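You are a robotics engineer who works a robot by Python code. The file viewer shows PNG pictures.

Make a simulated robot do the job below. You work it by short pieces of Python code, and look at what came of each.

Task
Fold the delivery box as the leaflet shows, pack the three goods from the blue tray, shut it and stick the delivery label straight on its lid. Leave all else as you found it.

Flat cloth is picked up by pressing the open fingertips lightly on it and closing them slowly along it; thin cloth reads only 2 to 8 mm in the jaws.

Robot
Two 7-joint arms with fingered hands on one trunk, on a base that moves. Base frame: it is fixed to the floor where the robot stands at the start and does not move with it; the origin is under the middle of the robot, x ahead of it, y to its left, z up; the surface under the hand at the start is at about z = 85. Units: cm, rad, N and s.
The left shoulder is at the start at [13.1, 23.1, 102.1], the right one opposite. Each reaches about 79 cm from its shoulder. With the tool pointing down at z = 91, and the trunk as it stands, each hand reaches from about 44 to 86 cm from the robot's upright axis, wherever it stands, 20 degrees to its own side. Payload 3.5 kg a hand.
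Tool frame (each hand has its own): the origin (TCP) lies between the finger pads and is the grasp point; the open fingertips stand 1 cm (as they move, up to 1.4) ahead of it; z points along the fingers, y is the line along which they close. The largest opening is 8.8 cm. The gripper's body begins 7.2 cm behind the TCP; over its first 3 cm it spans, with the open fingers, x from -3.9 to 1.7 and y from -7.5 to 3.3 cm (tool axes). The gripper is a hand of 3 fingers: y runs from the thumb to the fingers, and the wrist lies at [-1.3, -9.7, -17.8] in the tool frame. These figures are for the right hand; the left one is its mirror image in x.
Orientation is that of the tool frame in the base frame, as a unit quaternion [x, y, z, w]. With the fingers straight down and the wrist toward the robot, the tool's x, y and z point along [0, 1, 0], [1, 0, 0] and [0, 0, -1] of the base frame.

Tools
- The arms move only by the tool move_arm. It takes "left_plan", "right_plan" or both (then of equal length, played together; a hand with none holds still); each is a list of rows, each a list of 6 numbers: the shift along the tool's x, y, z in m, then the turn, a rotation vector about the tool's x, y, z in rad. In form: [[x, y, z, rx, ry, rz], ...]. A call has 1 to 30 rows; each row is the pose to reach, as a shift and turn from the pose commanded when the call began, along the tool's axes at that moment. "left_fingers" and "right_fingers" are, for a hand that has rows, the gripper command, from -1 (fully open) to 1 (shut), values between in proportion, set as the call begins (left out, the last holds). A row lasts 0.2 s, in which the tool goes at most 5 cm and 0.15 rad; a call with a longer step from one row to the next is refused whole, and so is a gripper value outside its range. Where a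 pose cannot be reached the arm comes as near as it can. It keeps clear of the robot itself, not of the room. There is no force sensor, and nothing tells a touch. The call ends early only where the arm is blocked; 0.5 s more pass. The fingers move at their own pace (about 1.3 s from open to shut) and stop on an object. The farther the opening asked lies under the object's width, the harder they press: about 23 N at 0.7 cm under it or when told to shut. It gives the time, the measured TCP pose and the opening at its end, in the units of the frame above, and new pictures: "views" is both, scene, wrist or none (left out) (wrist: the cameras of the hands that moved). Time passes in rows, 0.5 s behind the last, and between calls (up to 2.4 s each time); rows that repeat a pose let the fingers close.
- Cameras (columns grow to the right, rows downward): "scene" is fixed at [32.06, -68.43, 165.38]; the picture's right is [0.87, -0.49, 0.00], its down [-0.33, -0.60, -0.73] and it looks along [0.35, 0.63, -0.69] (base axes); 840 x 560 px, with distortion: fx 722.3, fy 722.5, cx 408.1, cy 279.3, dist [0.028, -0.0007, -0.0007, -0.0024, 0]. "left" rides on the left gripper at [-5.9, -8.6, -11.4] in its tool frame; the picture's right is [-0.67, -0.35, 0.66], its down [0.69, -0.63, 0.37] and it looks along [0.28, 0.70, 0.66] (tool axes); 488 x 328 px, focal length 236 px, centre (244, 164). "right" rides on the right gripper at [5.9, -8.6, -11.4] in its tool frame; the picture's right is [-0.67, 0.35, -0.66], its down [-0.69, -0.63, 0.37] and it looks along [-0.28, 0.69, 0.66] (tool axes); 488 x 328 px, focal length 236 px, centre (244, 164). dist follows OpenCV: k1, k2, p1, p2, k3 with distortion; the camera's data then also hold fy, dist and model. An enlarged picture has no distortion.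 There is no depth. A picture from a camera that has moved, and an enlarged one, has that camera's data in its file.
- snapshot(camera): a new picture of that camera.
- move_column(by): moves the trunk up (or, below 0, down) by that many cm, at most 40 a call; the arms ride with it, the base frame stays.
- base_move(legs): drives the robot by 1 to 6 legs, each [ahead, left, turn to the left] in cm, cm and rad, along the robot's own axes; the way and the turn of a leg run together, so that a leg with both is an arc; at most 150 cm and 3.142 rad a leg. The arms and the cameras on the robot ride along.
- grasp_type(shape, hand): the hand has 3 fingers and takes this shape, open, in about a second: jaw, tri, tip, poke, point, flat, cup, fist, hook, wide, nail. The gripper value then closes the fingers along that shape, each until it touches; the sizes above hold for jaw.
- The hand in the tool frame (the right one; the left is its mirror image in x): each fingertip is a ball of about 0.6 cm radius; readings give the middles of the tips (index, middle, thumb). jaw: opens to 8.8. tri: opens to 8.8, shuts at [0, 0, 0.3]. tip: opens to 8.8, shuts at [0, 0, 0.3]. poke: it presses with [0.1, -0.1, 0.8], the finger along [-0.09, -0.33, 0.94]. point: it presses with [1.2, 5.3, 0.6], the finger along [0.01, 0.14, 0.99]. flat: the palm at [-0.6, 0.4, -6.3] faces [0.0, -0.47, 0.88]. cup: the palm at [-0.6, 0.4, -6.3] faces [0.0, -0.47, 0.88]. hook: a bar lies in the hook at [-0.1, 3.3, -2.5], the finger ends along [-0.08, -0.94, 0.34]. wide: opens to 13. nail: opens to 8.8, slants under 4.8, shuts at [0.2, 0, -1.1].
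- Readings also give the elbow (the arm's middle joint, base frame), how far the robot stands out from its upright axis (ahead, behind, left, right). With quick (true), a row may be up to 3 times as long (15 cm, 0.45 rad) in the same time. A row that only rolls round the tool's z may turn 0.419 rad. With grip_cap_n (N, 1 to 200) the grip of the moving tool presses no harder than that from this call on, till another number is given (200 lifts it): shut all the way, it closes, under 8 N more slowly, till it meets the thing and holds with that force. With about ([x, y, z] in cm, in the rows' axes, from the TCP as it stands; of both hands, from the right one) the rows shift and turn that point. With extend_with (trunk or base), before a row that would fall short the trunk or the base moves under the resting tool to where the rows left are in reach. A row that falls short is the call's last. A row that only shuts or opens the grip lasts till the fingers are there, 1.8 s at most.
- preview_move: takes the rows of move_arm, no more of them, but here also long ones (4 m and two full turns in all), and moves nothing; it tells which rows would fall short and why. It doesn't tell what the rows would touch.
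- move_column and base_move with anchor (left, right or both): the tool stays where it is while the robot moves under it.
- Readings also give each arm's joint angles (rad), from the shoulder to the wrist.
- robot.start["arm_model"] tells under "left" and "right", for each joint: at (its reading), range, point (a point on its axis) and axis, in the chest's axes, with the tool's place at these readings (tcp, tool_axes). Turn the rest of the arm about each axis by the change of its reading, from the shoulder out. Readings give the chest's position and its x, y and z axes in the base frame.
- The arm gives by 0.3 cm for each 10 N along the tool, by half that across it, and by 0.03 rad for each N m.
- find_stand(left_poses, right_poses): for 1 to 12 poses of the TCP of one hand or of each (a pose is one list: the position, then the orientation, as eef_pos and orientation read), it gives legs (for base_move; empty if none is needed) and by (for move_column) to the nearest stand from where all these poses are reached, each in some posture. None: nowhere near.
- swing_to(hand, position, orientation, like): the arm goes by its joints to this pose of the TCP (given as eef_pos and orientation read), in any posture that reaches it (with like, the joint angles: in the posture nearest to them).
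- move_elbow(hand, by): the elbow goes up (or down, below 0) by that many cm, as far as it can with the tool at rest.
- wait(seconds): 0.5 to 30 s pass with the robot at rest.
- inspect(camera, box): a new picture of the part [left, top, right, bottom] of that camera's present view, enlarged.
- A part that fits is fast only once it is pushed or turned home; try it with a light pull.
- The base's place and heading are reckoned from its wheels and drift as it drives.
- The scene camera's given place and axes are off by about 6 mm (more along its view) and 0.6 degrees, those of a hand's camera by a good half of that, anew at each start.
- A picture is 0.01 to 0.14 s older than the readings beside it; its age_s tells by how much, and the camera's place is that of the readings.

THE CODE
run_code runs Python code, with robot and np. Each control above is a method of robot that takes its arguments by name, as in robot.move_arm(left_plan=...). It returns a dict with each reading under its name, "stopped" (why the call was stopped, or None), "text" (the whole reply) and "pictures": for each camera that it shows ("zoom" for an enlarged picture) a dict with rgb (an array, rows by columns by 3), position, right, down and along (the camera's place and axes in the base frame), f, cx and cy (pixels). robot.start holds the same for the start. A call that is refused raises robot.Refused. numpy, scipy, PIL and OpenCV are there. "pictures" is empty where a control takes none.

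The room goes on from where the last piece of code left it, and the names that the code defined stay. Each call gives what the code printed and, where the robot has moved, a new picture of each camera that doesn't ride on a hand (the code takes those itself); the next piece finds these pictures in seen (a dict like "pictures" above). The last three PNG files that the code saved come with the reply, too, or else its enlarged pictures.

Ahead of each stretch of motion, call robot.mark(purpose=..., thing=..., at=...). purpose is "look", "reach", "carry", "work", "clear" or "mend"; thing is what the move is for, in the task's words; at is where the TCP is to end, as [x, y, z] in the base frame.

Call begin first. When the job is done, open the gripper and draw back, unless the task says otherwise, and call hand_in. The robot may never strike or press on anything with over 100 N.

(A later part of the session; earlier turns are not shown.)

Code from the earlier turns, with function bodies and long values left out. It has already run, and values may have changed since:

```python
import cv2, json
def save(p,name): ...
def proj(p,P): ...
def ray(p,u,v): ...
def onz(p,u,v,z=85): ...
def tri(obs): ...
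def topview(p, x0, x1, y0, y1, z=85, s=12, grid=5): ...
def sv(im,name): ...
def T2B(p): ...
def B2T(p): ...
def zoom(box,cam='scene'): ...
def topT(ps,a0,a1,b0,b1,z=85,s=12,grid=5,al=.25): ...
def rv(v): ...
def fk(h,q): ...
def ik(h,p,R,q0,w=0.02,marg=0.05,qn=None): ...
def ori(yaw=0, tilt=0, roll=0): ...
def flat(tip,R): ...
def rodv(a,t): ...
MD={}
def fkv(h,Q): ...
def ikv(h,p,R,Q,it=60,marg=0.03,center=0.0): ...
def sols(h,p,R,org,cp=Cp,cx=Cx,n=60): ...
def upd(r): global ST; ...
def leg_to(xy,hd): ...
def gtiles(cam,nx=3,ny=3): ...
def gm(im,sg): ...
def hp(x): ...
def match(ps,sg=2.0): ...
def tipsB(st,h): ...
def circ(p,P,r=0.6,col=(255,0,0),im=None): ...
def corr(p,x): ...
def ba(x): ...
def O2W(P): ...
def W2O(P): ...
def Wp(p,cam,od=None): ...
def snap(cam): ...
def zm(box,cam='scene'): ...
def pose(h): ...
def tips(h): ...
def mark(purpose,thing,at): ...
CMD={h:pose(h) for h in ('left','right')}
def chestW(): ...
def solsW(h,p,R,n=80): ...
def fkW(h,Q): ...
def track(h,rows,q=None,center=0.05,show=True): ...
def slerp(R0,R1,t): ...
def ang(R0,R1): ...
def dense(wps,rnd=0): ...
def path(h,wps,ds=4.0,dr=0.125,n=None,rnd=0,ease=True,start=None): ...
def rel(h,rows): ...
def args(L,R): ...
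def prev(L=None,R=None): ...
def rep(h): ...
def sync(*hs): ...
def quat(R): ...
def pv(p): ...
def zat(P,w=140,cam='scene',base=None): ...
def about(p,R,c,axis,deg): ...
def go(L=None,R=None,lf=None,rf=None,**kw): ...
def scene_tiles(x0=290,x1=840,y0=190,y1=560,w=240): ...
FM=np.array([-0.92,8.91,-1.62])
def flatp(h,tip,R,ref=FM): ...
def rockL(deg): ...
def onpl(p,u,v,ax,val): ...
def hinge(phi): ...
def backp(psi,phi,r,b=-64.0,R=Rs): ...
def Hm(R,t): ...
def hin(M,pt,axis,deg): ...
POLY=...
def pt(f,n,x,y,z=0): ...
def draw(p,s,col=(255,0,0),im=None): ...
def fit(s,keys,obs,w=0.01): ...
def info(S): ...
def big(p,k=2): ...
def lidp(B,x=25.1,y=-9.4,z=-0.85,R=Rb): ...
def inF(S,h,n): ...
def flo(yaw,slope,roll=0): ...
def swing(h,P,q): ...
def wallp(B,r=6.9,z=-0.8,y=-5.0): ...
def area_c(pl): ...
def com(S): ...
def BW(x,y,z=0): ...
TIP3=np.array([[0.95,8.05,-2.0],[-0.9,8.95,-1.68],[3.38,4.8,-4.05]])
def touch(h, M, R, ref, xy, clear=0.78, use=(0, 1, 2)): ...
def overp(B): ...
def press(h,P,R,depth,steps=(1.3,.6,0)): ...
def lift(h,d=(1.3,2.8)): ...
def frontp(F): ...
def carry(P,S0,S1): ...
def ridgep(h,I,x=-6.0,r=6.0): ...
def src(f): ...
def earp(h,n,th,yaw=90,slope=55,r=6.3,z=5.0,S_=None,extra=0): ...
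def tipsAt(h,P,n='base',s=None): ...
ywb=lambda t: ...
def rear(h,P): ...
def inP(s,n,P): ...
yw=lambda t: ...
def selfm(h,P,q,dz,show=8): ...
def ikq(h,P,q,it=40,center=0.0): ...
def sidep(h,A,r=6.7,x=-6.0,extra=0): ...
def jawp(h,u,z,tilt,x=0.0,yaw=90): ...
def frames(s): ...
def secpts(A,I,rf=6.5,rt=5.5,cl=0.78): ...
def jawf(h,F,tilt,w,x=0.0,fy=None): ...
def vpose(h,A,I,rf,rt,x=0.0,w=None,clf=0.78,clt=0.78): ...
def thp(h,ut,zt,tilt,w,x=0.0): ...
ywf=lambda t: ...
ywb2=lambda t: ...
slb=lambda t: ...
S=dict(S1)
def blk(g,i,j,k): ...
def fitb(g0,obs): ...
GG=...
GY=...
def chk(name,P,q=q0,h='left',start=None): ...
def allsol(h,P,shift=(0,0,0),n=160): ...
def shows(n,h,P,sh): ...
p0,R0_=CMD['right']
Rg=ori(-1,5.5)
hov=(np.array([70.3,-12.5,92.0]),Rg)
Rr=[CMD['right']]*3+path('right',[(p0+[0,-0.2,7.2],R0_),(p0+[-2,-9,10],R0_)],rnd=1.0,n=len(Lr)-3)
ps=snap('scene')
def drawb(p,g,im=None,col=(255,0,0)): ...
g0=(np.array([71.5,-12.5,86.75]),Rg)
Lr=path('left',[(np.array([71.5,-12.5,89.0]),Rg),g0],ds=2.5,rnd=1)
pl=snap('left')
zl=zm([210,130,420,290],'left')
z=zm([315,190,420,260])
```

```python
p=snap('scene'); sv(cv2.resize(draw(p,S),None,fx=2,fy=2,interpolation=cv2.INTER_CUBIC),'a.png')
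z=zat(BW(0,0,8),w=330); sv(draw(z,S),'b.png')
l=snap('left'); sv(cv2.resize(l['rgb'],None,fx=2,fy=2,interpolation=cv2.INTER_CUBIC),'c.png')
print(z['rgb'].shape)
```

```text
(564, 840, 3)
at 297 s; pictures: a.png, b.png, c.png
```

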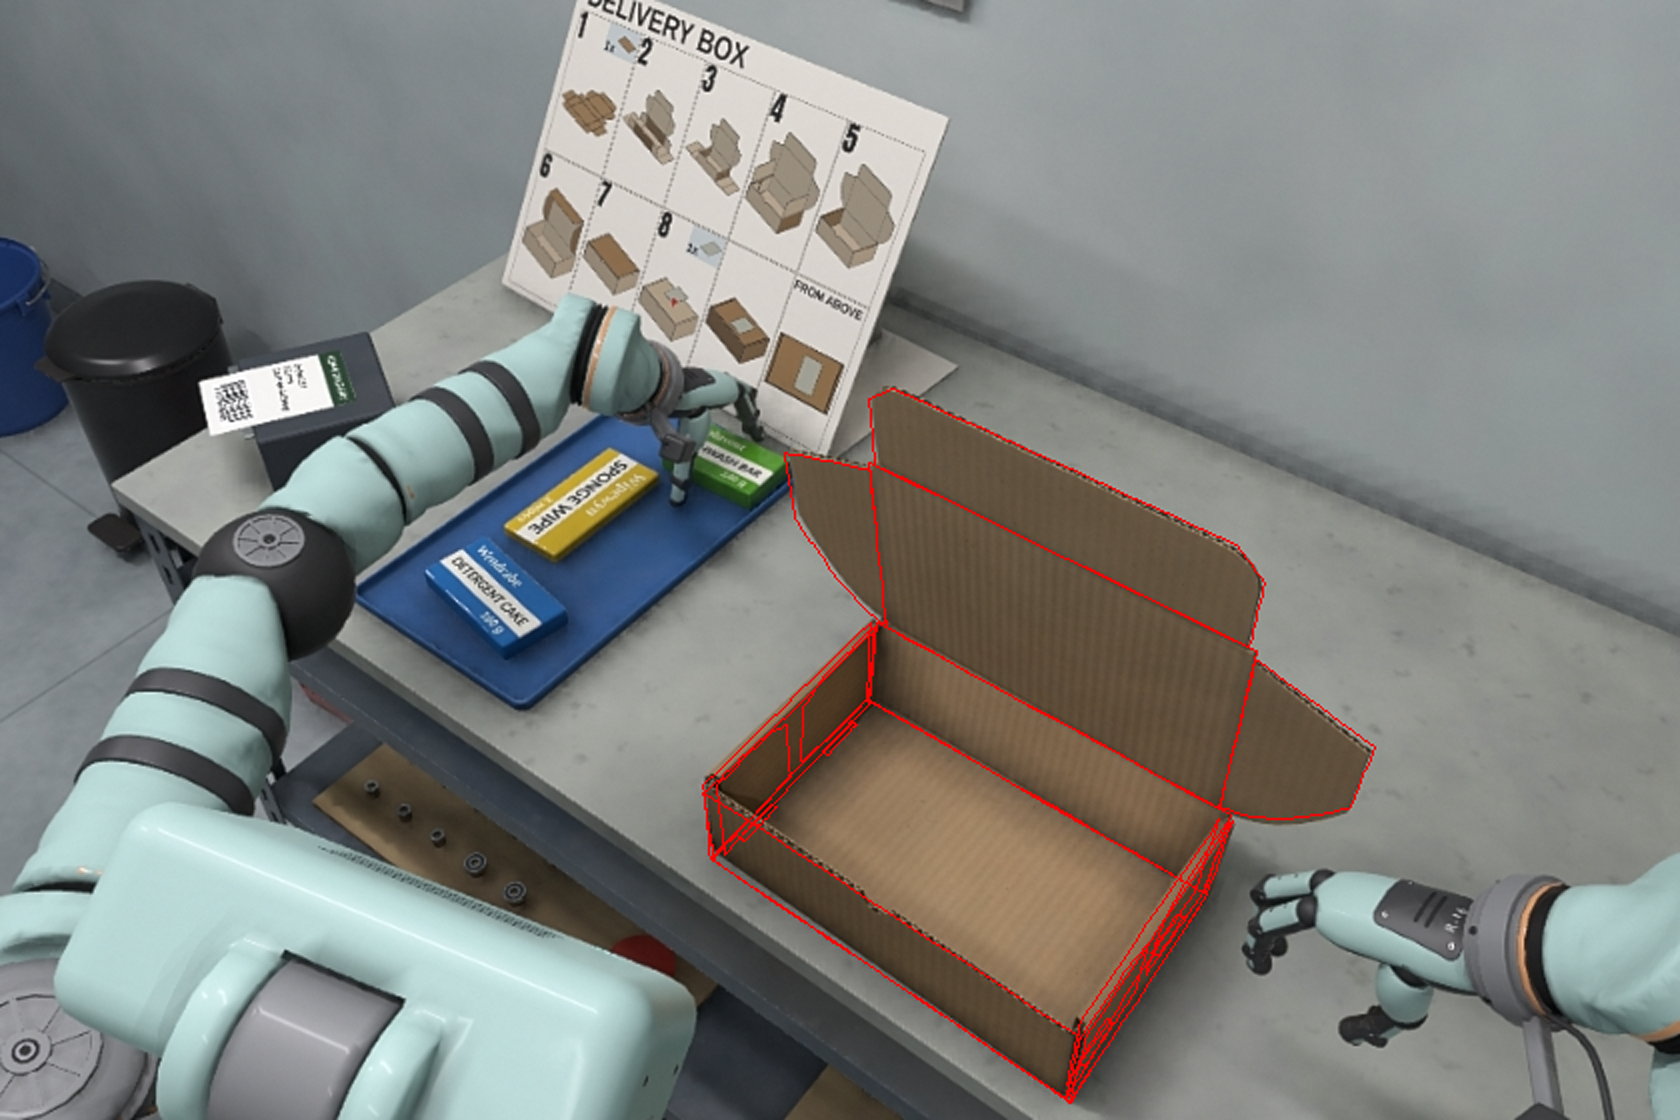

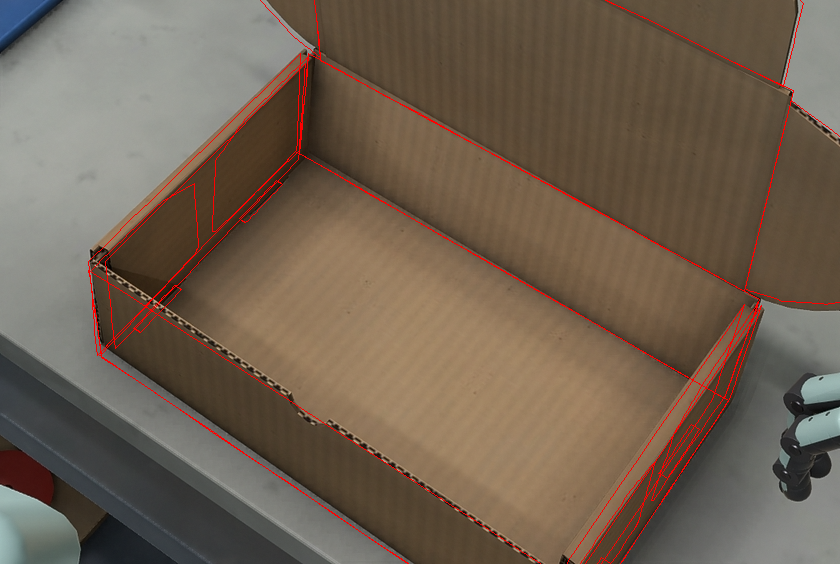

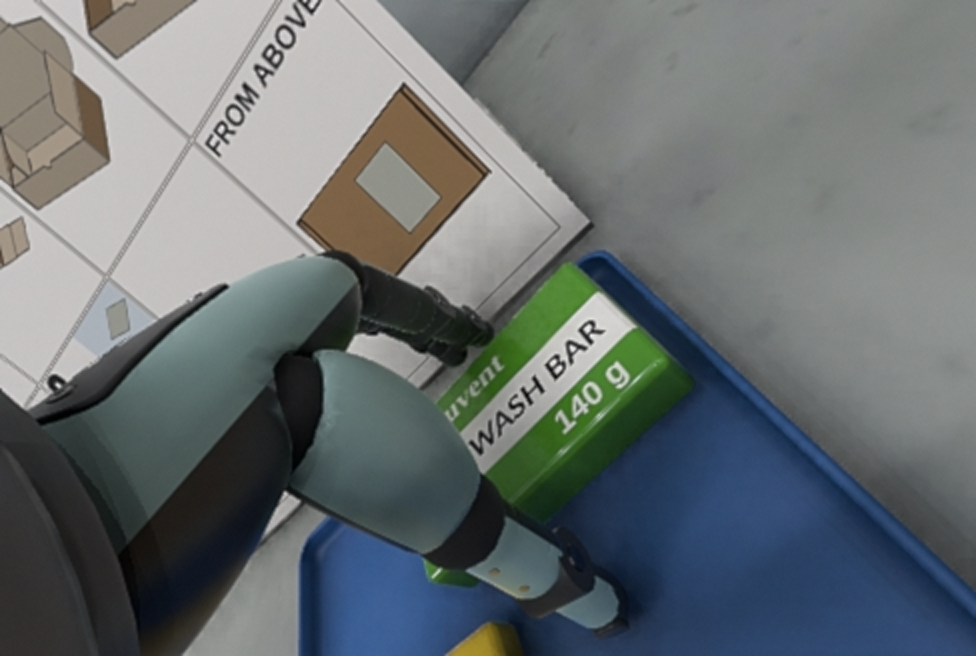

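```python
rep('left'); rep('right')
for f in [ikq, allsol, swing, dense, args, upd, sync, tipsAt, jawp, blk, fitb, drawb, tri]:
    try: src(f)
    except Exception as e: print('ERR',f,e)
print(TIP3, FM)
```

```text
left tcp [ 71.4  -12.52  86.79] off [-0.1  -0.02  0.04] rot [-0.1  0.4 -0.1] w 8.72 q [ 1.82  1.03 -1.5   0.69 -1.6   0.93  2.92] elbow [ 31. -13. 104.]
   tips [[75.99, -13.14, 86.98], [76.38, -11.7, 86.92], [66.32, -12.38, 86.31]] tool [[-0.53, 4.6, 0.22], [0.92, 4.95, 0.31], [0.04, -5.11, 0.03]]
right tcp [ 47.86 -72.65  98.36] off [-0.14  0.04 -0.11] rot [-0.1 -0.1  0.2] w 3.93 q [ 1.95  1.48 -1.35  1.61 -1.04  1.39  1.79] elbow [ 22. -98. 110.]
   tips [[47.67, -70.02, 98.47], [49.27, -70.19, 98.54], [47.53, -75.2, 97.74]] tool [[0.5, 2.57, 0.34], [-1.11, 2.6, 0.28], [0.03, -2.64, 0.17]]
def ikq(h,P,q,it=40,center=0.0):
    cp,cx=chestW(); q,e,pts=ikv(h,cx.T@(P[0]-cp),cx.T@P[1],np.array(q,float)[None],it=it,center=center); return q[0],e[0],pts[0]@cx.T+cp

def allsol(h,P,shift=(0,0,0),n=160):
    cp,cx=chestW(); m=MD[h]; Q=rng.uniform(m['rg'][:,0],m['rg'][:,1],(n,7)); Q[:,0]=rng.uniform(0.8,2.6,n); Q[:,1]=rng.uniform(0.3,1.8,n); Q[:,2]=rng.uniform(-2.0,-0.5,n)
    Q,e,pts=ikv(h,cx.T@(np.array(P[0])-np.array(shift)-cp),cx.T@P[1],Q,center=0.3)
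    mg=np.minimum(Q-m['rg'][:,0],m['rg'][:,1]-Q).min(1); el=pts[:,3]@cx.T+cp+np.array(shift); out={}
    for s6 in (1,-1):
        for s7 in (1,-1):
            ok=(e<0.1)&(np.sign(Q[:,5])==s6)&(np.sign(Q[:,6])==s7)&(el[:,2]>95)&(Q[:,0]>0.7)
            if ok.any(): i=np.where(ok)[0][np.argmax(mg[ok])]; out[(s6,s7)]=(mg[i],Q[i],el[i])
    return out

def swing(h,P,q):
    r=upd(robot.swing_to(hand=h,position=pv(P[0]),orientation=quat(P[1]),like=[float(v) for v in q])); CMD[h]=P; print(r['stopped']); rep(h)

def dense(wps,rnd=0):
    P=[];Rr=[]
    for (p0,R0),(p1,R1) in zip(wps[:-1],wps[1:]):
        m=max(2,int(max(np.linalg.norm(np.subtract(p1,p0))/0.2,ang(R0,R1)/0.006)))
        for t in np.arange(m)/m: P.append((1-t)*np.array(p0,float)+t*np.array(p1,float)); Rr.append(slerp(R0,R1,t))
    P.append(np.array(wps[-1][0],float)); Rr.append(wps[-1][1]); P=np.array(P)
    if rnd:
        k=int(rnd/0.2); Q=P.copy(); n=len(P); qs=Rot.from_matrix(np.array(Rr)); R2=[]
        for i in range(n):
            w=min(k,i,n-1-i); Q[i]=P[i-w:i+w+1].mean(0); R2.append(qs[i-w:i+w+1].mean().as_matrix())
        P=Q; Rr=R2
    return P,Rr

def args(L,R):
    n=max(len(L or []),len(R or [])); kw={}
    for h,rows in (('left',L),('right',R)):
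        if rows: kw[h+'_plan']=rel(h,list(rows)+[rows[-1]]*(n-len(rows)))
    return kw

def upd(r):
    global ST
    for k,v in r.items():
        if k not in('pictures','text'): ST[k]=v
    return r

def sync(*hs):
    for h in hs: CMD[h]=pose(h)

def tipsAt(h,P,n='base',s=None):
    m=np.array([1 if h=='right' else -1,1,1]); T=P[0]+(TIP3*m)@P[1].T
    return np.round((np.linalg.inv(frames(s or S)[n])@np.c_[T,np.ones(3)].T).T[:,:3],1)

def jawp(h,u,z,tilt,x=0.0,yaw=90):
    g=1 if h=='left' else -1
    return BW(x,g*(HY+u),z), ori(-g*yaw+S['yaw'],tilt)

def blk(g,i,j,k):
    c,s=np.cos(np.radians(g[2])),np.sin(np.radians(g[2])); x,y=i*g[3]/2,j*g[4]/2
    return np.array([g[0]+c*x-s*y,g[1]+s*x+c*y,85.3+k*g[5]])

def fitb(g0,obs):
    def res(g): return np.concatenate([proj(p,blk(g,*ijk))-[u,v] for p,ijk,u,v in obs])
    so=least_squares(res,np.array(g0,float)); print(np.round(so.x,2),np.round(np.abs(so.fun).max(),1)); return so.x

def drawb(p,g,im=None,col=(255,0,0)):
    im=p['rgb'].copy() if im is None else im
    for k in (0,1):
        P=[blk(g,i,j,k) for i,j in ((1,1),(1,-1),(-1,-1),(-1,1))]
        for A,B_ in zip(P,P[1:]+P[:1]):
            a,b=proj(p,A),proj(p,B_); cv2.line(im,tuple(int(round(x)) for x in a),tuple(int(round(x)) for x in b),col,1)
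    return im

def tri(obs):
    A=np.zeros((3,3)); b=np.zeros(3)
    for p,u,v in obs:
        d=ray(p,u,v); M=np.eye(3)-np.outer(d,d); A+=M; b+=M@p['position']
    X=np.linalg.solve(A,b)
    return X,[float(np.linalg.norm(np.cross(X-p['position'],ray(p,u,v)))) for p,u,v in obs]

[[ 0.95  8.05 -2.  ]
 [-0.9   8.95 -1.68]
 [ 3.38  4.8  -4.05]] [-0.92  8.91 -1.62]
at 297 s; pictures: none, as the robot has not moved
```

```python
p0,Rg=CMD['left']
mark('reach','green wash bar',p0+[-0.2,0,-0.3])
go(L=[(p0,Rg),(p0+[-0.15,0,-0.2],Rg),(p0+[-0.2,0,-0.3],Rg),(p0+[-0.2,0,-0.3],Rg)],lf=1,grip_cap_n=14)
l=snap('left'); sv(cv2.resize(l['rgb'],None,fx=2,fy=2,interpolation=cv2.INTER_CUBIC),'c.png')
z=zat(p0,w=120); sv(z['rgb'],'b.png')
```

```text
left tcp [ 71.4  -12.6   86.74] off [ 0.1  -0.1   0.29] rot [-0.2 -0.2 -0.1] w 5.72 q [ 1.82  1.05 -1.5   0.72 -1.61  0.92  2.94] elbow [ 31. -13. 104.]
   tips [[75.48, -13.2, 86.55], [75.19, -11.73, 86.76], [68.81, -12.65, 86.27]] tool [[-0.52, 4.05, 0.59], [0.94, 3.76, 0.35], [-0.09, -2.62, 0.21]]
at 301 s; pictures: scene, c.png, b.png
```

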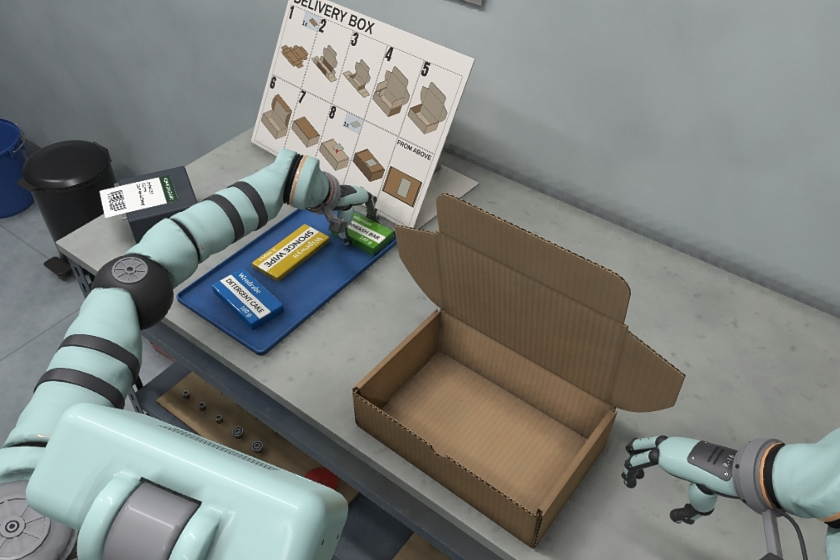

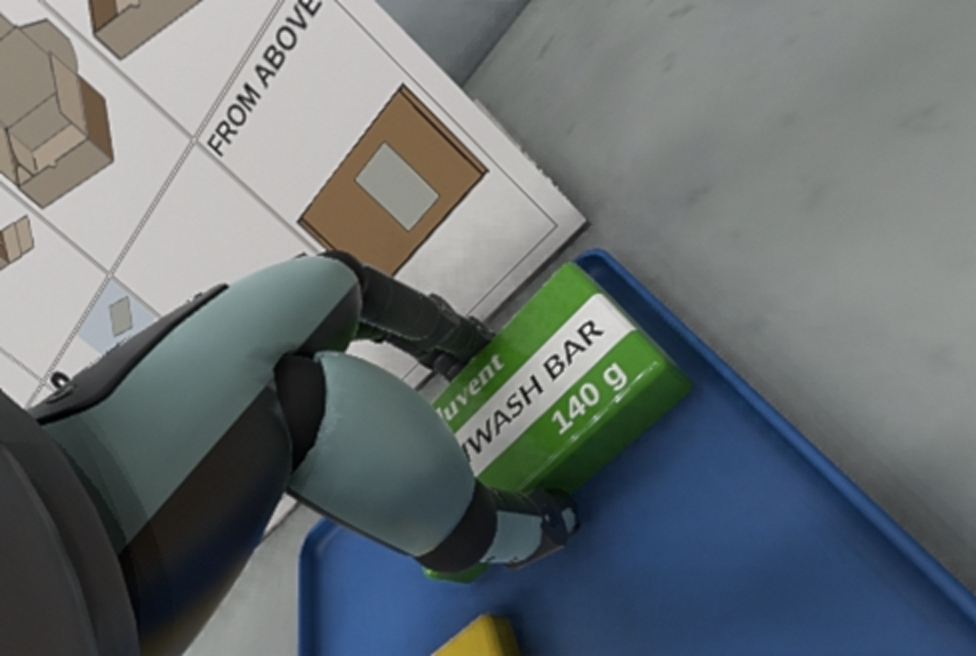

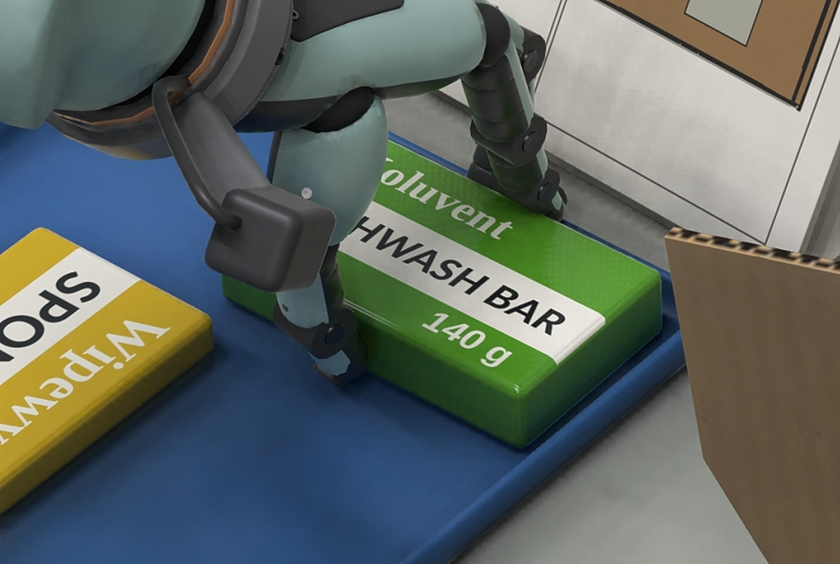

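```python
mark('carry','green wash bar',BW(0,-7.3,1.5))
p1=CMD['left'][0]
go(L=[(p1+[0,0,0.7],Rg),(p1+[-0.3,0,1.8],Rg),(p1+[-1.0,0,3.2],Rg)])
l=snap('left'); sv(cv2.resize(l['rgb'],None,fx=2,fy=2,interpolation=cv2.INTER_CUBIC),'c.png')
z=zat(p1+[0,0,2],w=120); sv(z['rgb'],'b.png')
```

```text
left tcp [ 70.35 -12.41  89.56] off [ 0.05  0.09 -0.09] rot [-0.1  0.2 -0.1] w 5.56 q [ 1.88  1.11 -1.52  0.8  -1.64  0.97  2.97] elbow [ 30. -11. 106.]
   tips [[74.24, -12.84, 89.42], [74.11, -11.51, 89.56], [67.69, -12.45, 89.02]] tool [[-0.36, 3.87, 0.5], [0.97, 3.72, 0.35], [-0.1, -2.7, 0.29]]
at 302 s; pictures: scene, c.png, b.png
```

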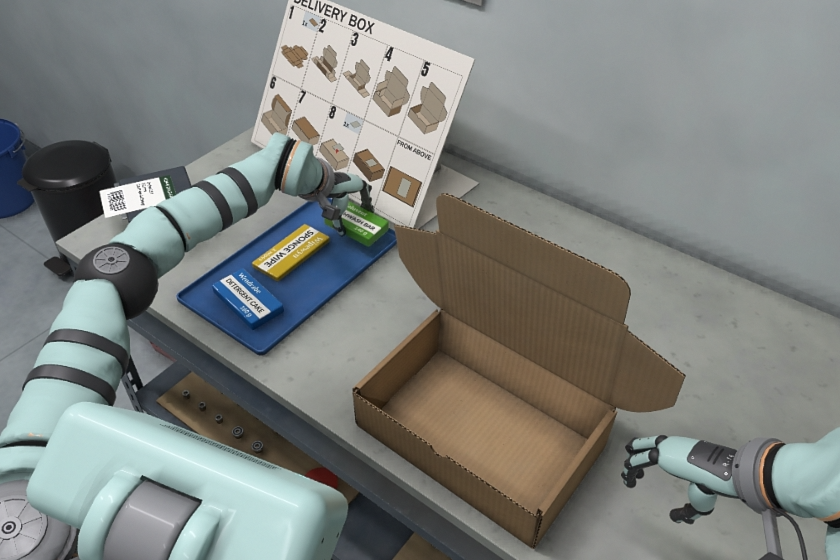

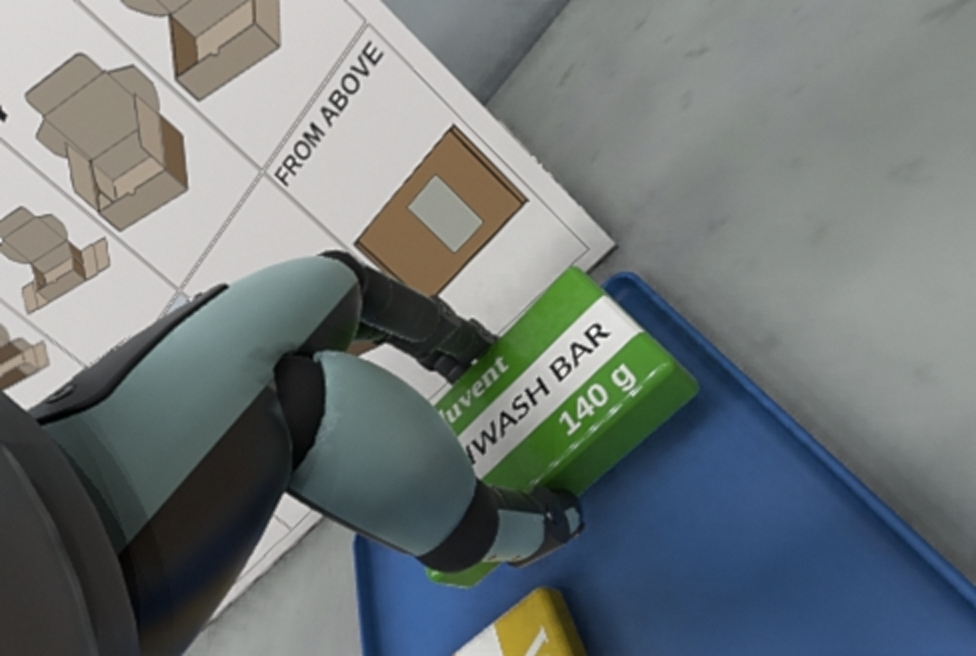

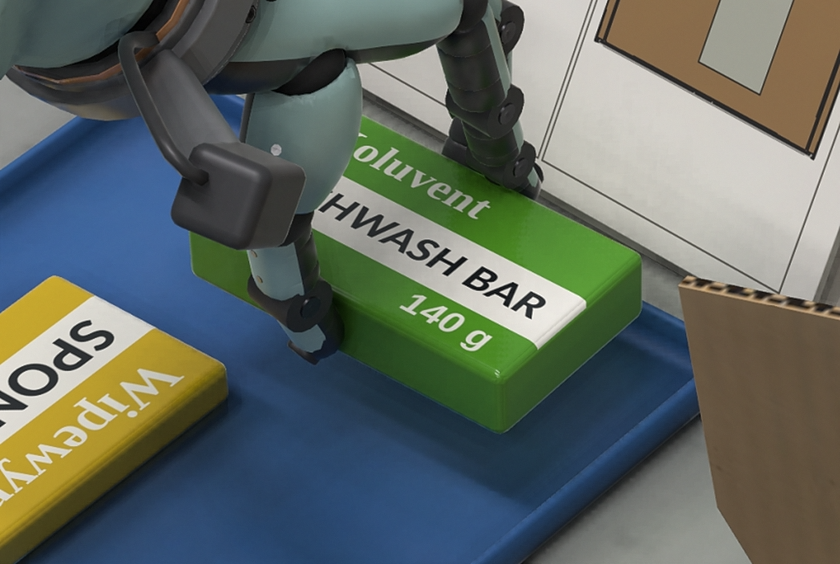

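```python
Rp=ori(-90,5.5)
Pg=BW(-0.4,-7.0+0.55,1.5)
hi=12.6
wp=[(np.array([64,-13,95.5]),ori(-20,5.5)),(np.array([52,-19,85.17+hi]),ori(-65,5.5)),(BW(-1.5,18,hi),Rp),(BW(-1.2,-5.0,hi),Rp),(Pg+[-0.3,0.1,6],Rp)]
rowsG=path('left',wp,ds=4.4,dr=0.13,rnd=3.0)
print(len(rowsG))
o=track('left',rowsG,show=2)
def clr(h,rows,o,S_=None):
    f=frames(S_ or S); out=[]
    for (p,R),(q,e,pts) in zip(rows,o):
        m=np.array([1 if h=='right' else -1,1,1])
        sph=[(p+R@(np.array(v)*m),r,n) for v,r,n in (([-1.3,-9.7,-17.8],4.6,'wrist'),([-0.3,-5.2,-11.3],3.6,'flange'),([5.9,-8.6,-11.4],2.0,'cam'),([-0.3,0,-8],2.8,'palm'),([0,4,-4],1.5,'fing'),([0,-3.5,-4],1.6,'thumb'))]
        for t in (0.25,0.5,0.75): sph.append((pts[5]*(1-t)+pts[3]*t,4.2,'fore%.2f'%t))
        best=(99,'','')
        for n in ('D','T','DL','DR','F','B','SL','SR'):
            pl=np.array(POLY[n]); Mi=np.linalg.inv(f[n])
            for c,r,nm in sph:
                x=Mi@np.r_[c,1]; d2=-cv2.pointPolygonTest(pl.astype(np.float32),(float(x[0]),float(x[1])),True)
                d=np.hypot(max(d2,0),x[2])-r
                if d<best[0]: best=(round(float(d),1),n,nm)
        out.append(best)
    return out
print(clr('left',rowsG,o))
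dn=path('left',[(Pg,Rp)],start=rowsG[-1]); o2=track('left',dn,q=o[-1][0]); print(clr('left',dn,o2))
prev(L=rowsG)
```

```text
20
0 [ 1.88  1.16 -1.49  0.87 -1.61  0.99  2.89] err 0.00 elbow [ 29. -10. 107.] wrist [ 58. -10. 108.]
2 [ 1.9   1.33 -1.42  1.05 -1.5   1.12  2.6 ] err 0.00 elbow [ 25.  -7. 108.] wrist [ 54.  -8. 112.]
4 [ 1.88  1.42 -1.35  1.18 -1.39  1.21  2.34] err 0.00 elbow [ 23.  -5. 108.] wrist [ 52.  -7. 113.]
6 [ 1.86  1.48 -1.31  1.27 -1.3   1.33  2.09] err 0.00 elbow [ 22.  -4. 109.] wrist [ 50.  -7. 114.]
8 [ 1.85  1.52 -1.28  1.35 -1.24  1.47  1.85] err 0.00 elbow [ 21.  -3. 109.] wrist [ 49.  -8. 114.]
10 [ 1.87  1.45 -1.26  1.43 -1.22  1.53  1.76] err 0.00 elbow [ 23.  -5. 109.] wrist [ 49. -14. 115.]
12 [ 1.91  1.3  -1.24  1.48 -1.21  1.55  1.73] err 0.00 elbow [ 26.  -8. 109.] wrist [ 50. -22. 115.]
14 [ 1.96  1.13 -1.24  1.49 -1.24  1.43  1.93] err 0.00 elbow [ 29. -12. 109.] wrist [ 50. -30. 115.]
16 [ 2.02  0.93 -1.26  1.43 -1.28  1.33  2.1 ] err 0.00 elbow [ 32. -17. 109.] wrist [ 51. -39. 115.]
18 [ 2.01  0.75 -1.29  1.35 -1.32  1.22  2.19] err 0.00 elbow [ 34. -22. 108.] wrist [ 51. -45. 111.]
19 [ 1.98  0.73 -1.3   1.35 -1.33  1.19  2.19] err 0.00 elbow [ 35. -22. 107.] wrist [ 51. -46. 109.]
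[(11.4, 'DL', 'cam'), (12.6, 'DL', 'cam'), (14.2, 'DL', 'cam'), (15.2, 'DL', 'palm'), (13.4, 'DL', 'fing'), (11.6, 'DL', 'fing'), (10.1, 'DL', 'fing'), (9.0, 'DL', 'fing'), (8.3, 'DL', 'fing'), (6.8, 'DL', 'fing'), (5.6, 'DL', 'fing'), (5.3, 'DL', 'palm'), (5.3, 'DL', 'palm'), (4.7, 'DL', 'flange'), (4.2, 'DL', 'flange'), (2.4, 'T', 'wrist'), (1.0, 'T', 'wrist'), (1.0, 'T', 'wrist'), (1.1, 'T', 'wrist'), (1.2, 'T', 'wrist')]
0 [ 1.95  0.73 -1.31  1.35 -1.33  1.16  2.19] err 0.00 elbow [ 35. -22. 106.] wrist [ 51. -46. 108.]
1 [ 1.91  0.71 -1.33  1.36 -1.34  1.11  2.19] err 0.00 elbow [ 35. -22. 104.] wrist [ 51. -46. 105.]
2 [ 1.89  0.71 -1.33  1.36 -1.35  1.08  2.19] err 0.00 elbow [ 35. -22. 104.] wrist [ 51. -46. 103.]
[(1.4, 'D', 'wrist'), (1.8, 'D', 'wrist'), (1.9, 'D', 'wrist')]
every row is in reach
left fingertips at the last pose, as now bent (base frame): [[69.6, -36.2, 92.6], [70.7, -35.5, 92.7], [67.3, -30.0, 92.1]]
at 302 s; pictures: scene
```

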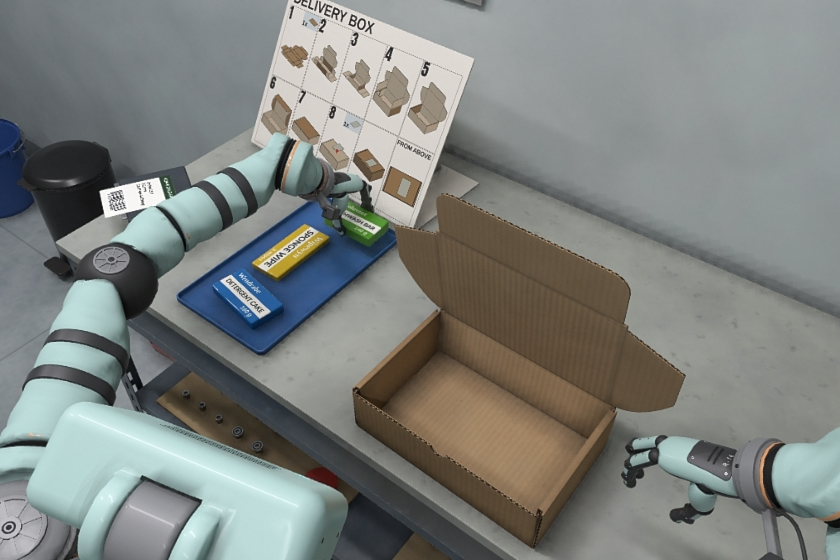

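```python
Pg=BW(-1.6,-7.0+0.55,1.5)
wp=[(np.array([64,-13,95.5]),ori(-20,5.5)),(np.array([51,-19,85.17+hi]),ori(-65,5.5)),(BW(-2.6,18,hi),Rp),(BW(-2.4,-5.0,hi),Rp),(Pg+[-0.3,0.1,3.5],Rp)]
rowsG=path('left',wp,ds=4.4,dr=0.13,rnd=3.0)
o=track('left',rowsG,show=False); print(clr('left',rowsG,o)[-7:])
mark('carry','green wash bar',Pg)
go(L=rowsG)
l=snap('left'); sv(cv2.resize(draw(l,S),None,fx=2,fy=2,interpolation=cv2.INTER_CUBIC),'c.png')
z=zat(BW(0,0,10),w=360); sv(z['rgb'],'b.png')
```

```text
[(5.6, 'DL', 'flange'), (4.8, 'T', 'wrist'), (2.5, 'T', 'wrist'), (2.1, 'T', 'wrist'), (2.3, 'T', 'wrist'), (2.7, 'T', 'wrist'), (2.4, 'SR', 'fing')]
left tcp [ 48.75 -56.54  90.3 ] off [0.05 0.31 0.13] rot [0.  0.2 0.2] w 5.56 q [ 2.    0.78 -1.38  1.46 -1.27  1.07  2.25] elbow [ 34. -21. 107.]
   tips [[48.22, -60.49, 90.21], [49.73, -60.27, 90.3], [48.75, -53.92, 89.76]] tool [[-0.54, 3.92, 0.47], [0.97, 3.72, 0.35], [0.01, -2.66, 0.29]]
at 307 s; pictures: scene, c.png, b.png
```

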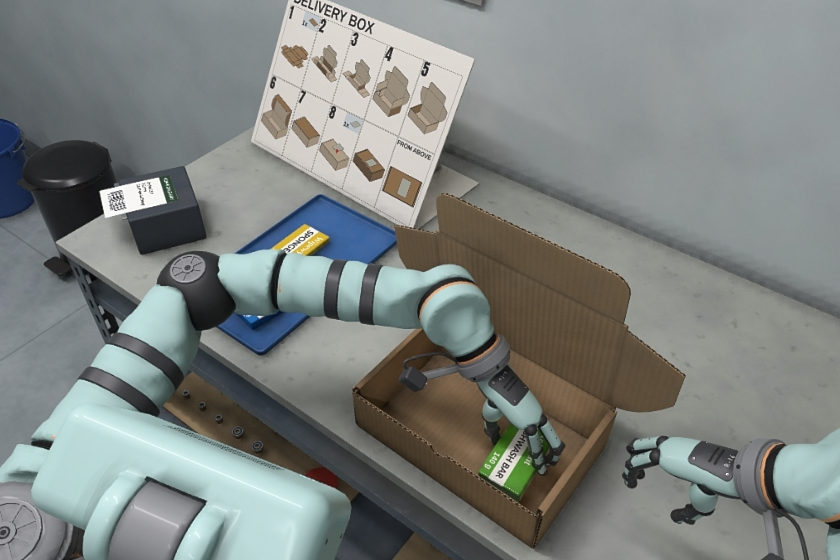

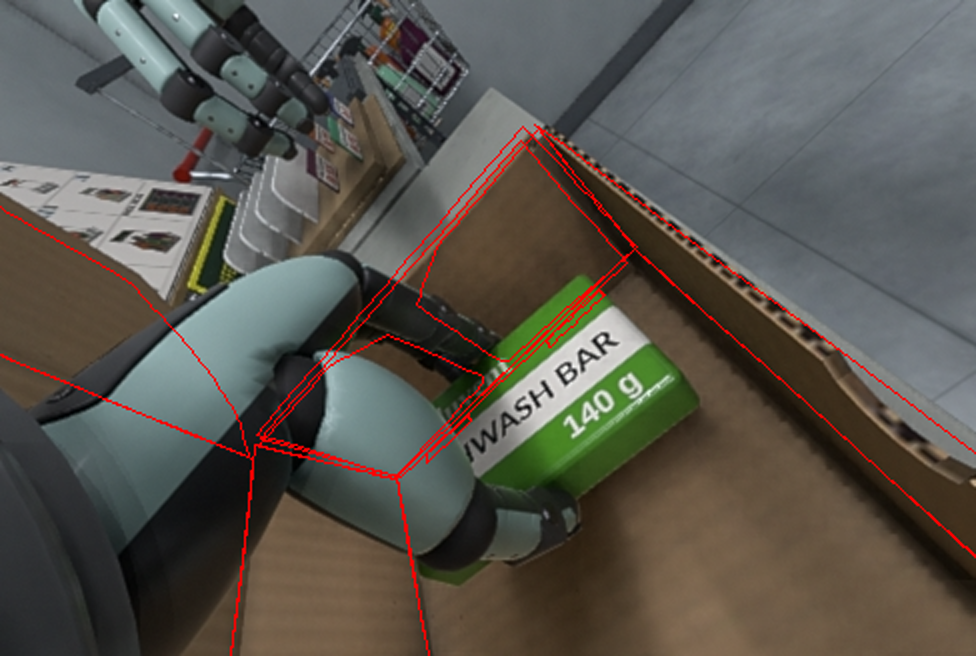

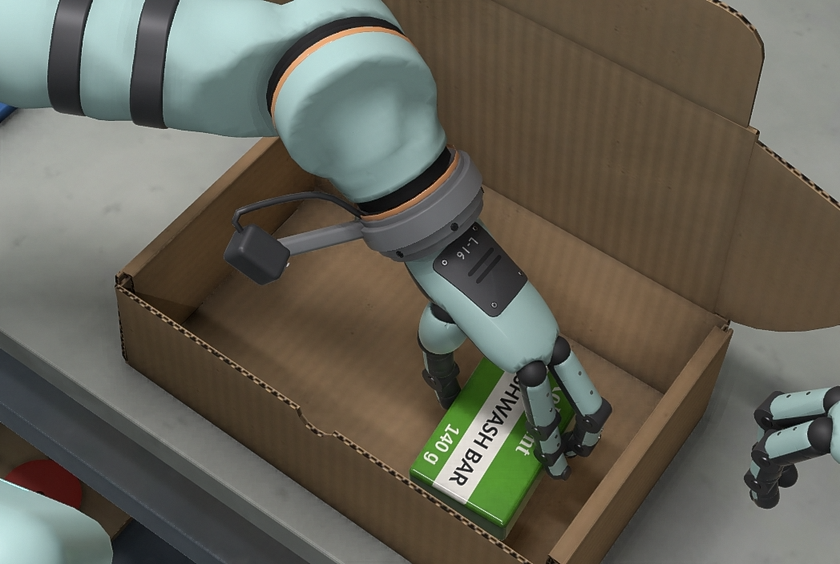

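```python
S['a']=51.0
Pg=BW(-1.2,-7.0+0.45,1.45)
go(L=path('left',[(Pg,Rp)],ds=1.6))
mark('clear','green wash bar',Pg+[0,0,11])
go(L=[(Pg,Rp)],lf=1-2*6.7/8.8)
l=snap('left'); sv(cv2.resize(draw(l,S),None,fx=2,fy=2,interpolation=cv2.INTER_CUBIC),'c.png')
z=zat(BW(0,-5,3),w=200); sv(z['rgb'],'b.png')
```

```text
left tcp [ 49.71 -56.86  86.85] off [-0.09  0.19  0.23] rot [-0.1  0.2  0.2] w 5.55 q [ 1.94  0.74 -1.4   1.41 -1.28  1.03  2.21] elbow [ 35. -21. 105.]
   tips [[49.33, -60.92, 86.78], [50.69, -60.6, 86.86], [49.51, -54.16, 86.4]] tool [[-0.39, 4.03, 0.47], [0.97, 3.72, 0.35], [-0.19, -2.74, 0.19]]
left tcp [ 49.92 -56.85  86.68] off [0.12 0.2  0.06] rot [0.  0.2 0.2] w 6.5 q [ 1.94  0.74 -1.4   1.41 -1.28  1.03  2.22] elbow [ 35. -21. 105.]
   tips [[49.48, -61.06, 86.59], [50.82, -60.89, 86.74], [49.75, -53.7, 86.06]] tool [[-0.45, 4.18, 0.49], [0.89, 4.03, 0.32], [-0.16, -3.2, 0.32]]
at 309 s; pictures: scene, c.png, b.png
```

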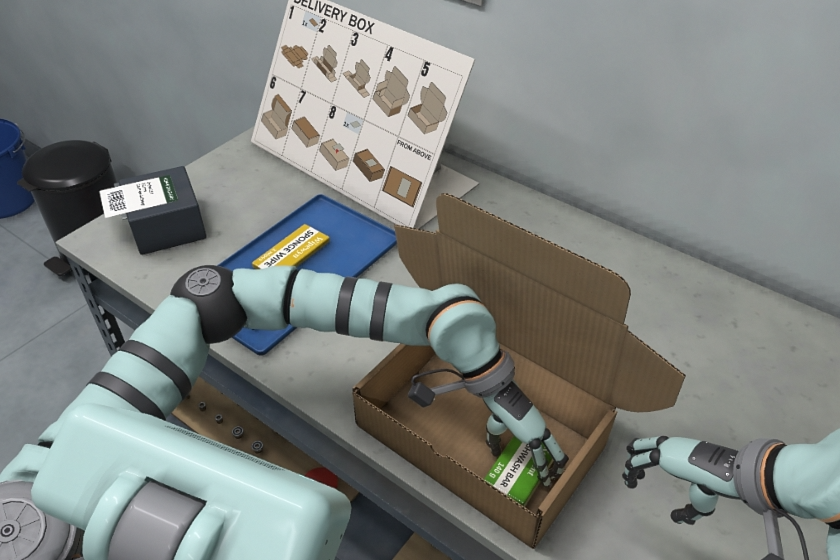

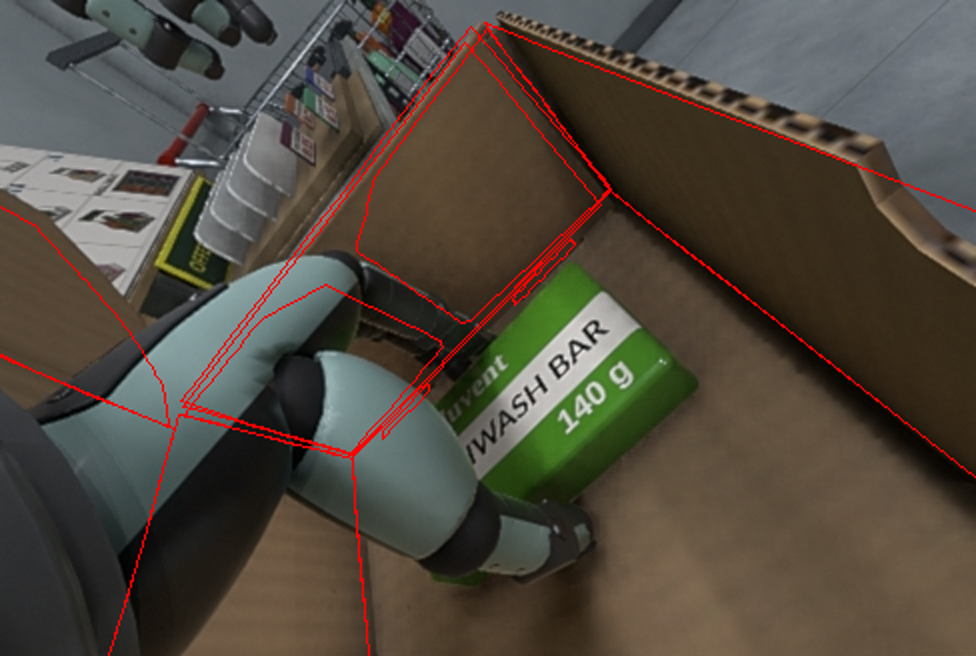

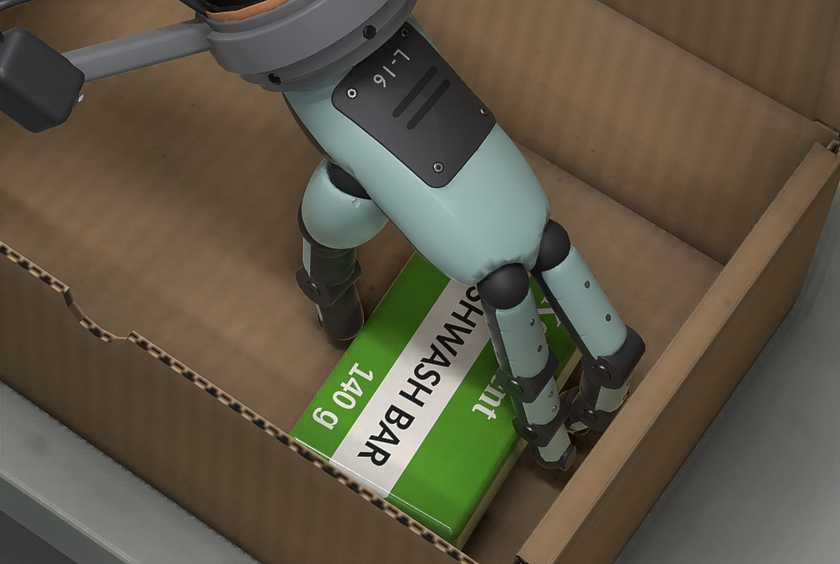

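```python
Rb=ori(-189.7,3)
Pb=np.array([49.4,-8.62,86.4])
wp=[(Pg+[-0.2,0,3],Rp),(BW(-2.8,-5.5,11.5),Rp),(BW(-3.0,8,11.8),Rp),(BW(-3.2,17,11.8),ori(-105,5)),(np.array([48.3,-18,96.5]),ori(-160,4)),(Pb+[0,0,5.0],Rb)]
rowsB=path('left',wp,ds=4.5,dr=0.135,rnd=2.5); print(len(rowsB))
o=track('left',rowsB,show=2); print(clr('left',rowsB,o))
prev(L=rowsB)
```

```text
20
0 [ 1.97  0.74 -1.39  1.39 -1.26  1.07  2.2 ] err 0.00 elbow [ 35. -22. 106.] wrist [ 51. -46. 106.]
2 [ 2.08  0.86 -1.35  1.45 -1.23  1.2   2.2 ] err 0.00 elbow [ 33. -20. 110.] wrist [ 49. -43. 113.]
4 [ 2.02  1.08 -1.33  1.55 -1.19  1.29  2.05] err 0.00 elbow [ 30. -13. 110.] wrist [ 49. -34. 114.]
6 [ 1.97  1.22 -1.32  1.49 -1.16  1.56  1.64] err 0.00 elbow [ 28. -10. 109.] wrist [ 51. -26. 114.]
8 [ 1.98  1.23 -1.38  1.31 -1.23  1.94  1.12] err 0.00 elbow [ 28. -10. 109.] wrist [ 53. -21. 114.]
10 [ 2.05  1.18 -1.52  1.13 -1.41  2.3   0.57] err 0.00 elbow [ 28. -11. 110.] wrist [ 56. -19. 114.]
12 [ 2.18  1.11 -1.85  0.95 -1.64  2.69 -0.13] err 0.00 elbow [ 29. -13. 112.] wrist [ 58. -17. 114.]
14 [ 2.43  0.86 -2.54  0.8  -1.39  2.83 -0.95] err 8.26 elbow [ 30. -20. 117.] wrist [ 59. -20. 116.]
16 [ 2.38  0.8  -2.54  0.7  -1.5   2.83 -1.34] err 13.24 elbow [ 31. -22. 115.] wrist [ 60. -21. 115.]
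18 [ 2.25  0.9  -2.54  0.67 -1.89  2.83 -1.58] err 3.05 elbow [ 32. -18. 112.] wrist [ 60. -13. 110.]
19 [ 2.22  0.93 -2.53  0.67 -1.99  2.83 -1.61] err 0.00 elbow [ 32. -17. 111.] wrist [ 60. -12. 109.]
[(2.0, 'SR', 'fing'), (2.6, 'T', 'wrist'), (2.7, 'T', 'wrist'), (2.7, 'T', 'wrist'), (3.8, 'T', 'wrist'), (5.7, 'DL', 'flange'), (5.3, 'DL', 'flange'), (5.3, 'DL', 'flange'), (5.6, 'DL', 'flange'), (6.1, 'DL', 'flange'), (6.9, 'DL', 'flange'), (7.9, 'DL', 'flange'), (8.9, 'DL', 'flange'), (10.1, 'DL', 'flange'), (11.2, 'DL', 'flange'), (10.5, 'DL', 'fore0.25'), (10.0, 'DL', 'fore0.25'), (10.7, 'DL', 'fore0.25'), (13.4, 'DL', 'fore0.25'), (14.8, 'DL', 'fore0.25')]
left hand would fall short: row 15, 16, 17, 18, 19 (row 15: joint 3, 6 at its end (1 is at the shoulder); short by 1.0 cm and 0.052 rad; another posture of the arm reaches the last pose; with extend_with the robot looks for a place from which the rows are in reach)
left fingertips at the last pose, as now bent (base frame): [[45.3, 11.4, 91.1], [45.7, 10.1, 91.3], [52.4, 12.7, 91.0]]
at 309 s; pictures: scene
```

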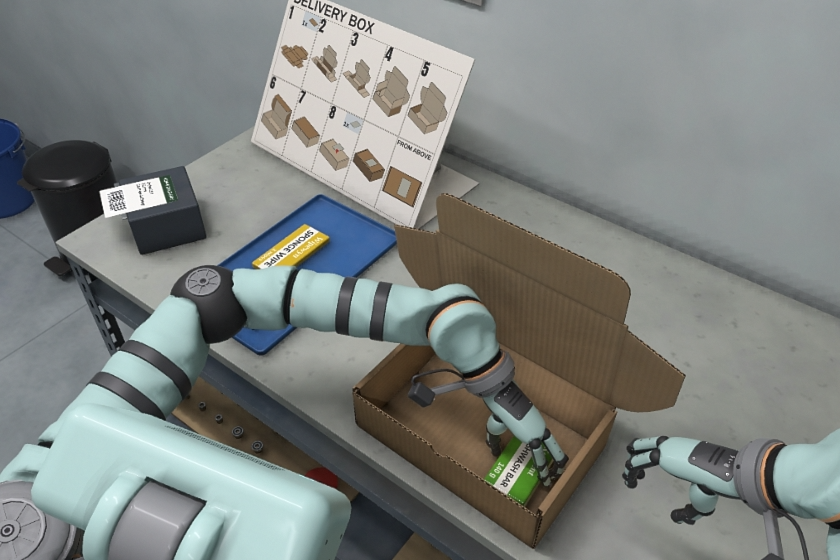

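```python
print(MD['left']['rg'].T)
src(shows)
for yaw,tilt in ((-9.7,3),(-9.7,-8),(-9.7,10),(-189.7,0),(-189.7,-8),(-189.7,-15)):
    shows('blue %g %g'%(yaw,tilt),'left',(Pb,ori(yaw,tilt)))
Py=np.array([61.5,-6.2,86.2])
for yaw,tilt in ((-90,0),(-90,-8),(-90,-15),(-270,0),(-270,-6),(-270,6)):
    shows('yel %g %g'%(yaw,tilt),'left',(Py,ori(yaw,tilt)))
for y in (0,7.2):
  for yaw in (-90,-270):
    shows('place %g %g'%(y,yaw),'left',(BW(-1,y,1.3),ori(yaw,0)))
```

```text
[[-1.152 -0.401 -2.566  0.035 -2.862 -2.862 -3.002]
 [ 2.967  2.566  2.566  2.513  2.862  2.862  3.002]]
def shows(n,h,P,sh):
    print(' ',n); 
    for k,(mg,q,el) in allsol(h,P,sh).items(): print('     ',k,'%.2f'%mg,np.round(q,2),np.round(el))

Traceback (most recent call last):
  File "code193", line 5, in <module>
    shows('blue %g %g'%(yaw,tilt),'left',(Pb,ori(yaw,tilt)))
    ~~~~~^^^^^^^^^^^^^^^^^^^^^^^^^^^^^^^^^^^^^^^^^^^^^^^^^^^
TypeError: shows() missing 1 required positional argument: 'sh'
at 309 s; pictures: none, as the robot has not moved
```

```python
Z3=(0,0,0)
for yaw,tilt in ((-9.7,3),(-9.7,-8),(-9.7,10),(-189.7,0),(-189.7,-8),(-189.7,-15)):
    shows('blue %g %g'%(yaw,tilt),'left',(Pb,ori(yaw,tilt)),Z3)
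Py=np.array([61.5,-6.2,86.2])
for yaw,tilt in ((-90,0),(-90,-8),(-90,-15),(-270,0),(-270,-6),(-270,6)):
    shows('yel %g %g'%(yaw,tilt),'left',(Py,ori(yaw,tilt)),Z3)
for y in (0,7.2):
  for yaw in (-90,-270):
    shows('place %g %g'%(y,yaw),'left',(BW(-1,y,1.3),ori(yaw,0)),Z3)
```

```text
blue -9.7 3
      (1, 1) 0.55 [2.04 0.15 1.87 1.81 1.52 2.02 0.79] [ 35. -34. 104.]
      (-1, 1) 0.74 [ 0.71  1.75 -0.37  1.77  1.85 -0.98  0.48] [ 11.   1. 105.]
      (-1, -1) 0.55 [ 2.03  0.15  1.85  1.81 -0.26 -2.03 -0.99] [ 35. -34. 103.]
  blue -9.7 -8
      (1, 1) 0.56 [2.04 0.15 1.81 1.67 1.35 1.98 0.94] [ 35. -34. 104.]
      (-1, 1) 0.88 [ 0.82  1.43 -0.16  1.64  1.89 -1.65  0.65] [16. -0. 97.]
      (-1, -1) 0.55 [ 2.03  0.15  1.81  1.67 -0.48 -1.98 -0.9 ] [ 35. -34. 104.]
  blue -9.7 10
      (1, 1) 0.56 [2.05 0.16 1.92 1.87 1.62 2.05 0.69] [ 35. -34. 104.]
      (-1, 1) 0.66 [ 0.84  1.9  -0.66  1.85  1.78 -0.61  0.42] [ 10.   1. 108.]
      (-1, -1) 0.55 [ 2.03  0.15  1.89  1.87 -0.11 -2.08 -1.03] [ 35. -34. 103.]
  blue -189.7 0
      (1, -1) 0.44 [ 2.07  0.37  2.12  0.83 -0.17  2.42 -1.87] [ 35. -28. 106.]
      (-1, -1) 0.04 [ 1.9   0.3   1.68  0.83 -0.74 -2.82 -2.95] [ 36. -28. 101.]
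  blue -189.7 -8
      (1, -1) 0.56 [ 2.09  0.28  2.    1.03  0.12  2.25 -1.87] [ 35. -31. 106.]
      (-1, 1) 0.12 [ 2.09  0.28  2.    1.03 -1.4  -2.25  2.88] [ 35. -31. 106.]
  blue -189.7 -15
      (1, -1) 0.65 [ 2.07  1.32 -1.9   1.19 -1.91  2.21 -0.76] [ 26.  -8. 110.]
      (-1, 1) 0.28 [ 2.11  0.23  1.95  1.19 -1.36 -2.13  2.72] [ 35. -32. 106.]
      (-1, -1) 0.08 [ 1.92  1.34 -1.62  1.19  2.78 -2.37 -2.19] [ 25.  -7. 108.]
  yel -90 0
  yel -90 -8
  yel -90 -15
  yel -270 0
      (1, -1) 0.57 [ 2.04  0.98 -2.    0.8  -2.16  1.78 -1.92] [ 32. -15. 108.]
      (-1, 1) 0.73 [ 1.63  0.33  0.89  0.79 -0.53 -2.    1.64] [ 35. -26.  95.]
  yel -270 -6
      (1, -1) 0.62 [ 2.02  1.   -1.94  0.74 -2.1   1.78 -2.  ] [ 32. -15. 108.]
      (-1, 1) 0.70 [ 1.81  0.31  1.37  0.74 -1.   -1.8   1.5 ] [ 36. -28.  99.]
  yel -270 6
      (1, -1) 0.51 [ 2.06  0.96 -2.06  0.84 -2.23  1.8  -1.86] [ 32. -16. 108.]
      (-1, 1) 0.63 [ 1.67  0.23  1.06  0.84 -0.88 -1.83  1.55] [ 35. -29.  95.]
  place 0 -90
      (1, 1) 0.92 [ 2.05  0.87 -1.61  1.46 -1.12  1.04  2.08] [ 33. -19. 109.]
      (-1, -1) 0.73 [ 1.55  0.67 -0.76  1.45  2.13 -1.65 -0.06] [ 34. -20.  95.]
  place 0 -270
      (1, -1) 0.54 [ 2.37  0.26 -2.02  1.05 -1.88  2.19 -1.32] [ 32. -38. 112.]
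      (-1, -1) 0.12 [ 2.2   0.32 -1.7   1.05  2.74 -2.53 -2.62] [ 34. -36. 109.]
  place 7.2 -90
      (1, 1) 0.98 [ 1.63  0.97 -1.01  1.53 -1.63  1.45  2.02] [ 32. -13. 100.]
      (-1, -1) 0.62 [ 1.47  0.84 -0.71  1.52  2.24 -1.7  -0.14] [ 32. -15.  95.]
  place 7.2 -270
      (1, -1) 0.55 [ 2.37  0.5  -2.01  1.33 -1.93  2.11 -1.23] [ 33. -31. 114.]
      (-1, -1) 0.21 [ 2.18  0.56 -1.71  1.33  2.65 -2.45 -2.65] [ 34. -29. 110.]
at 309 s; pictures: none, as the robot has not moved
```

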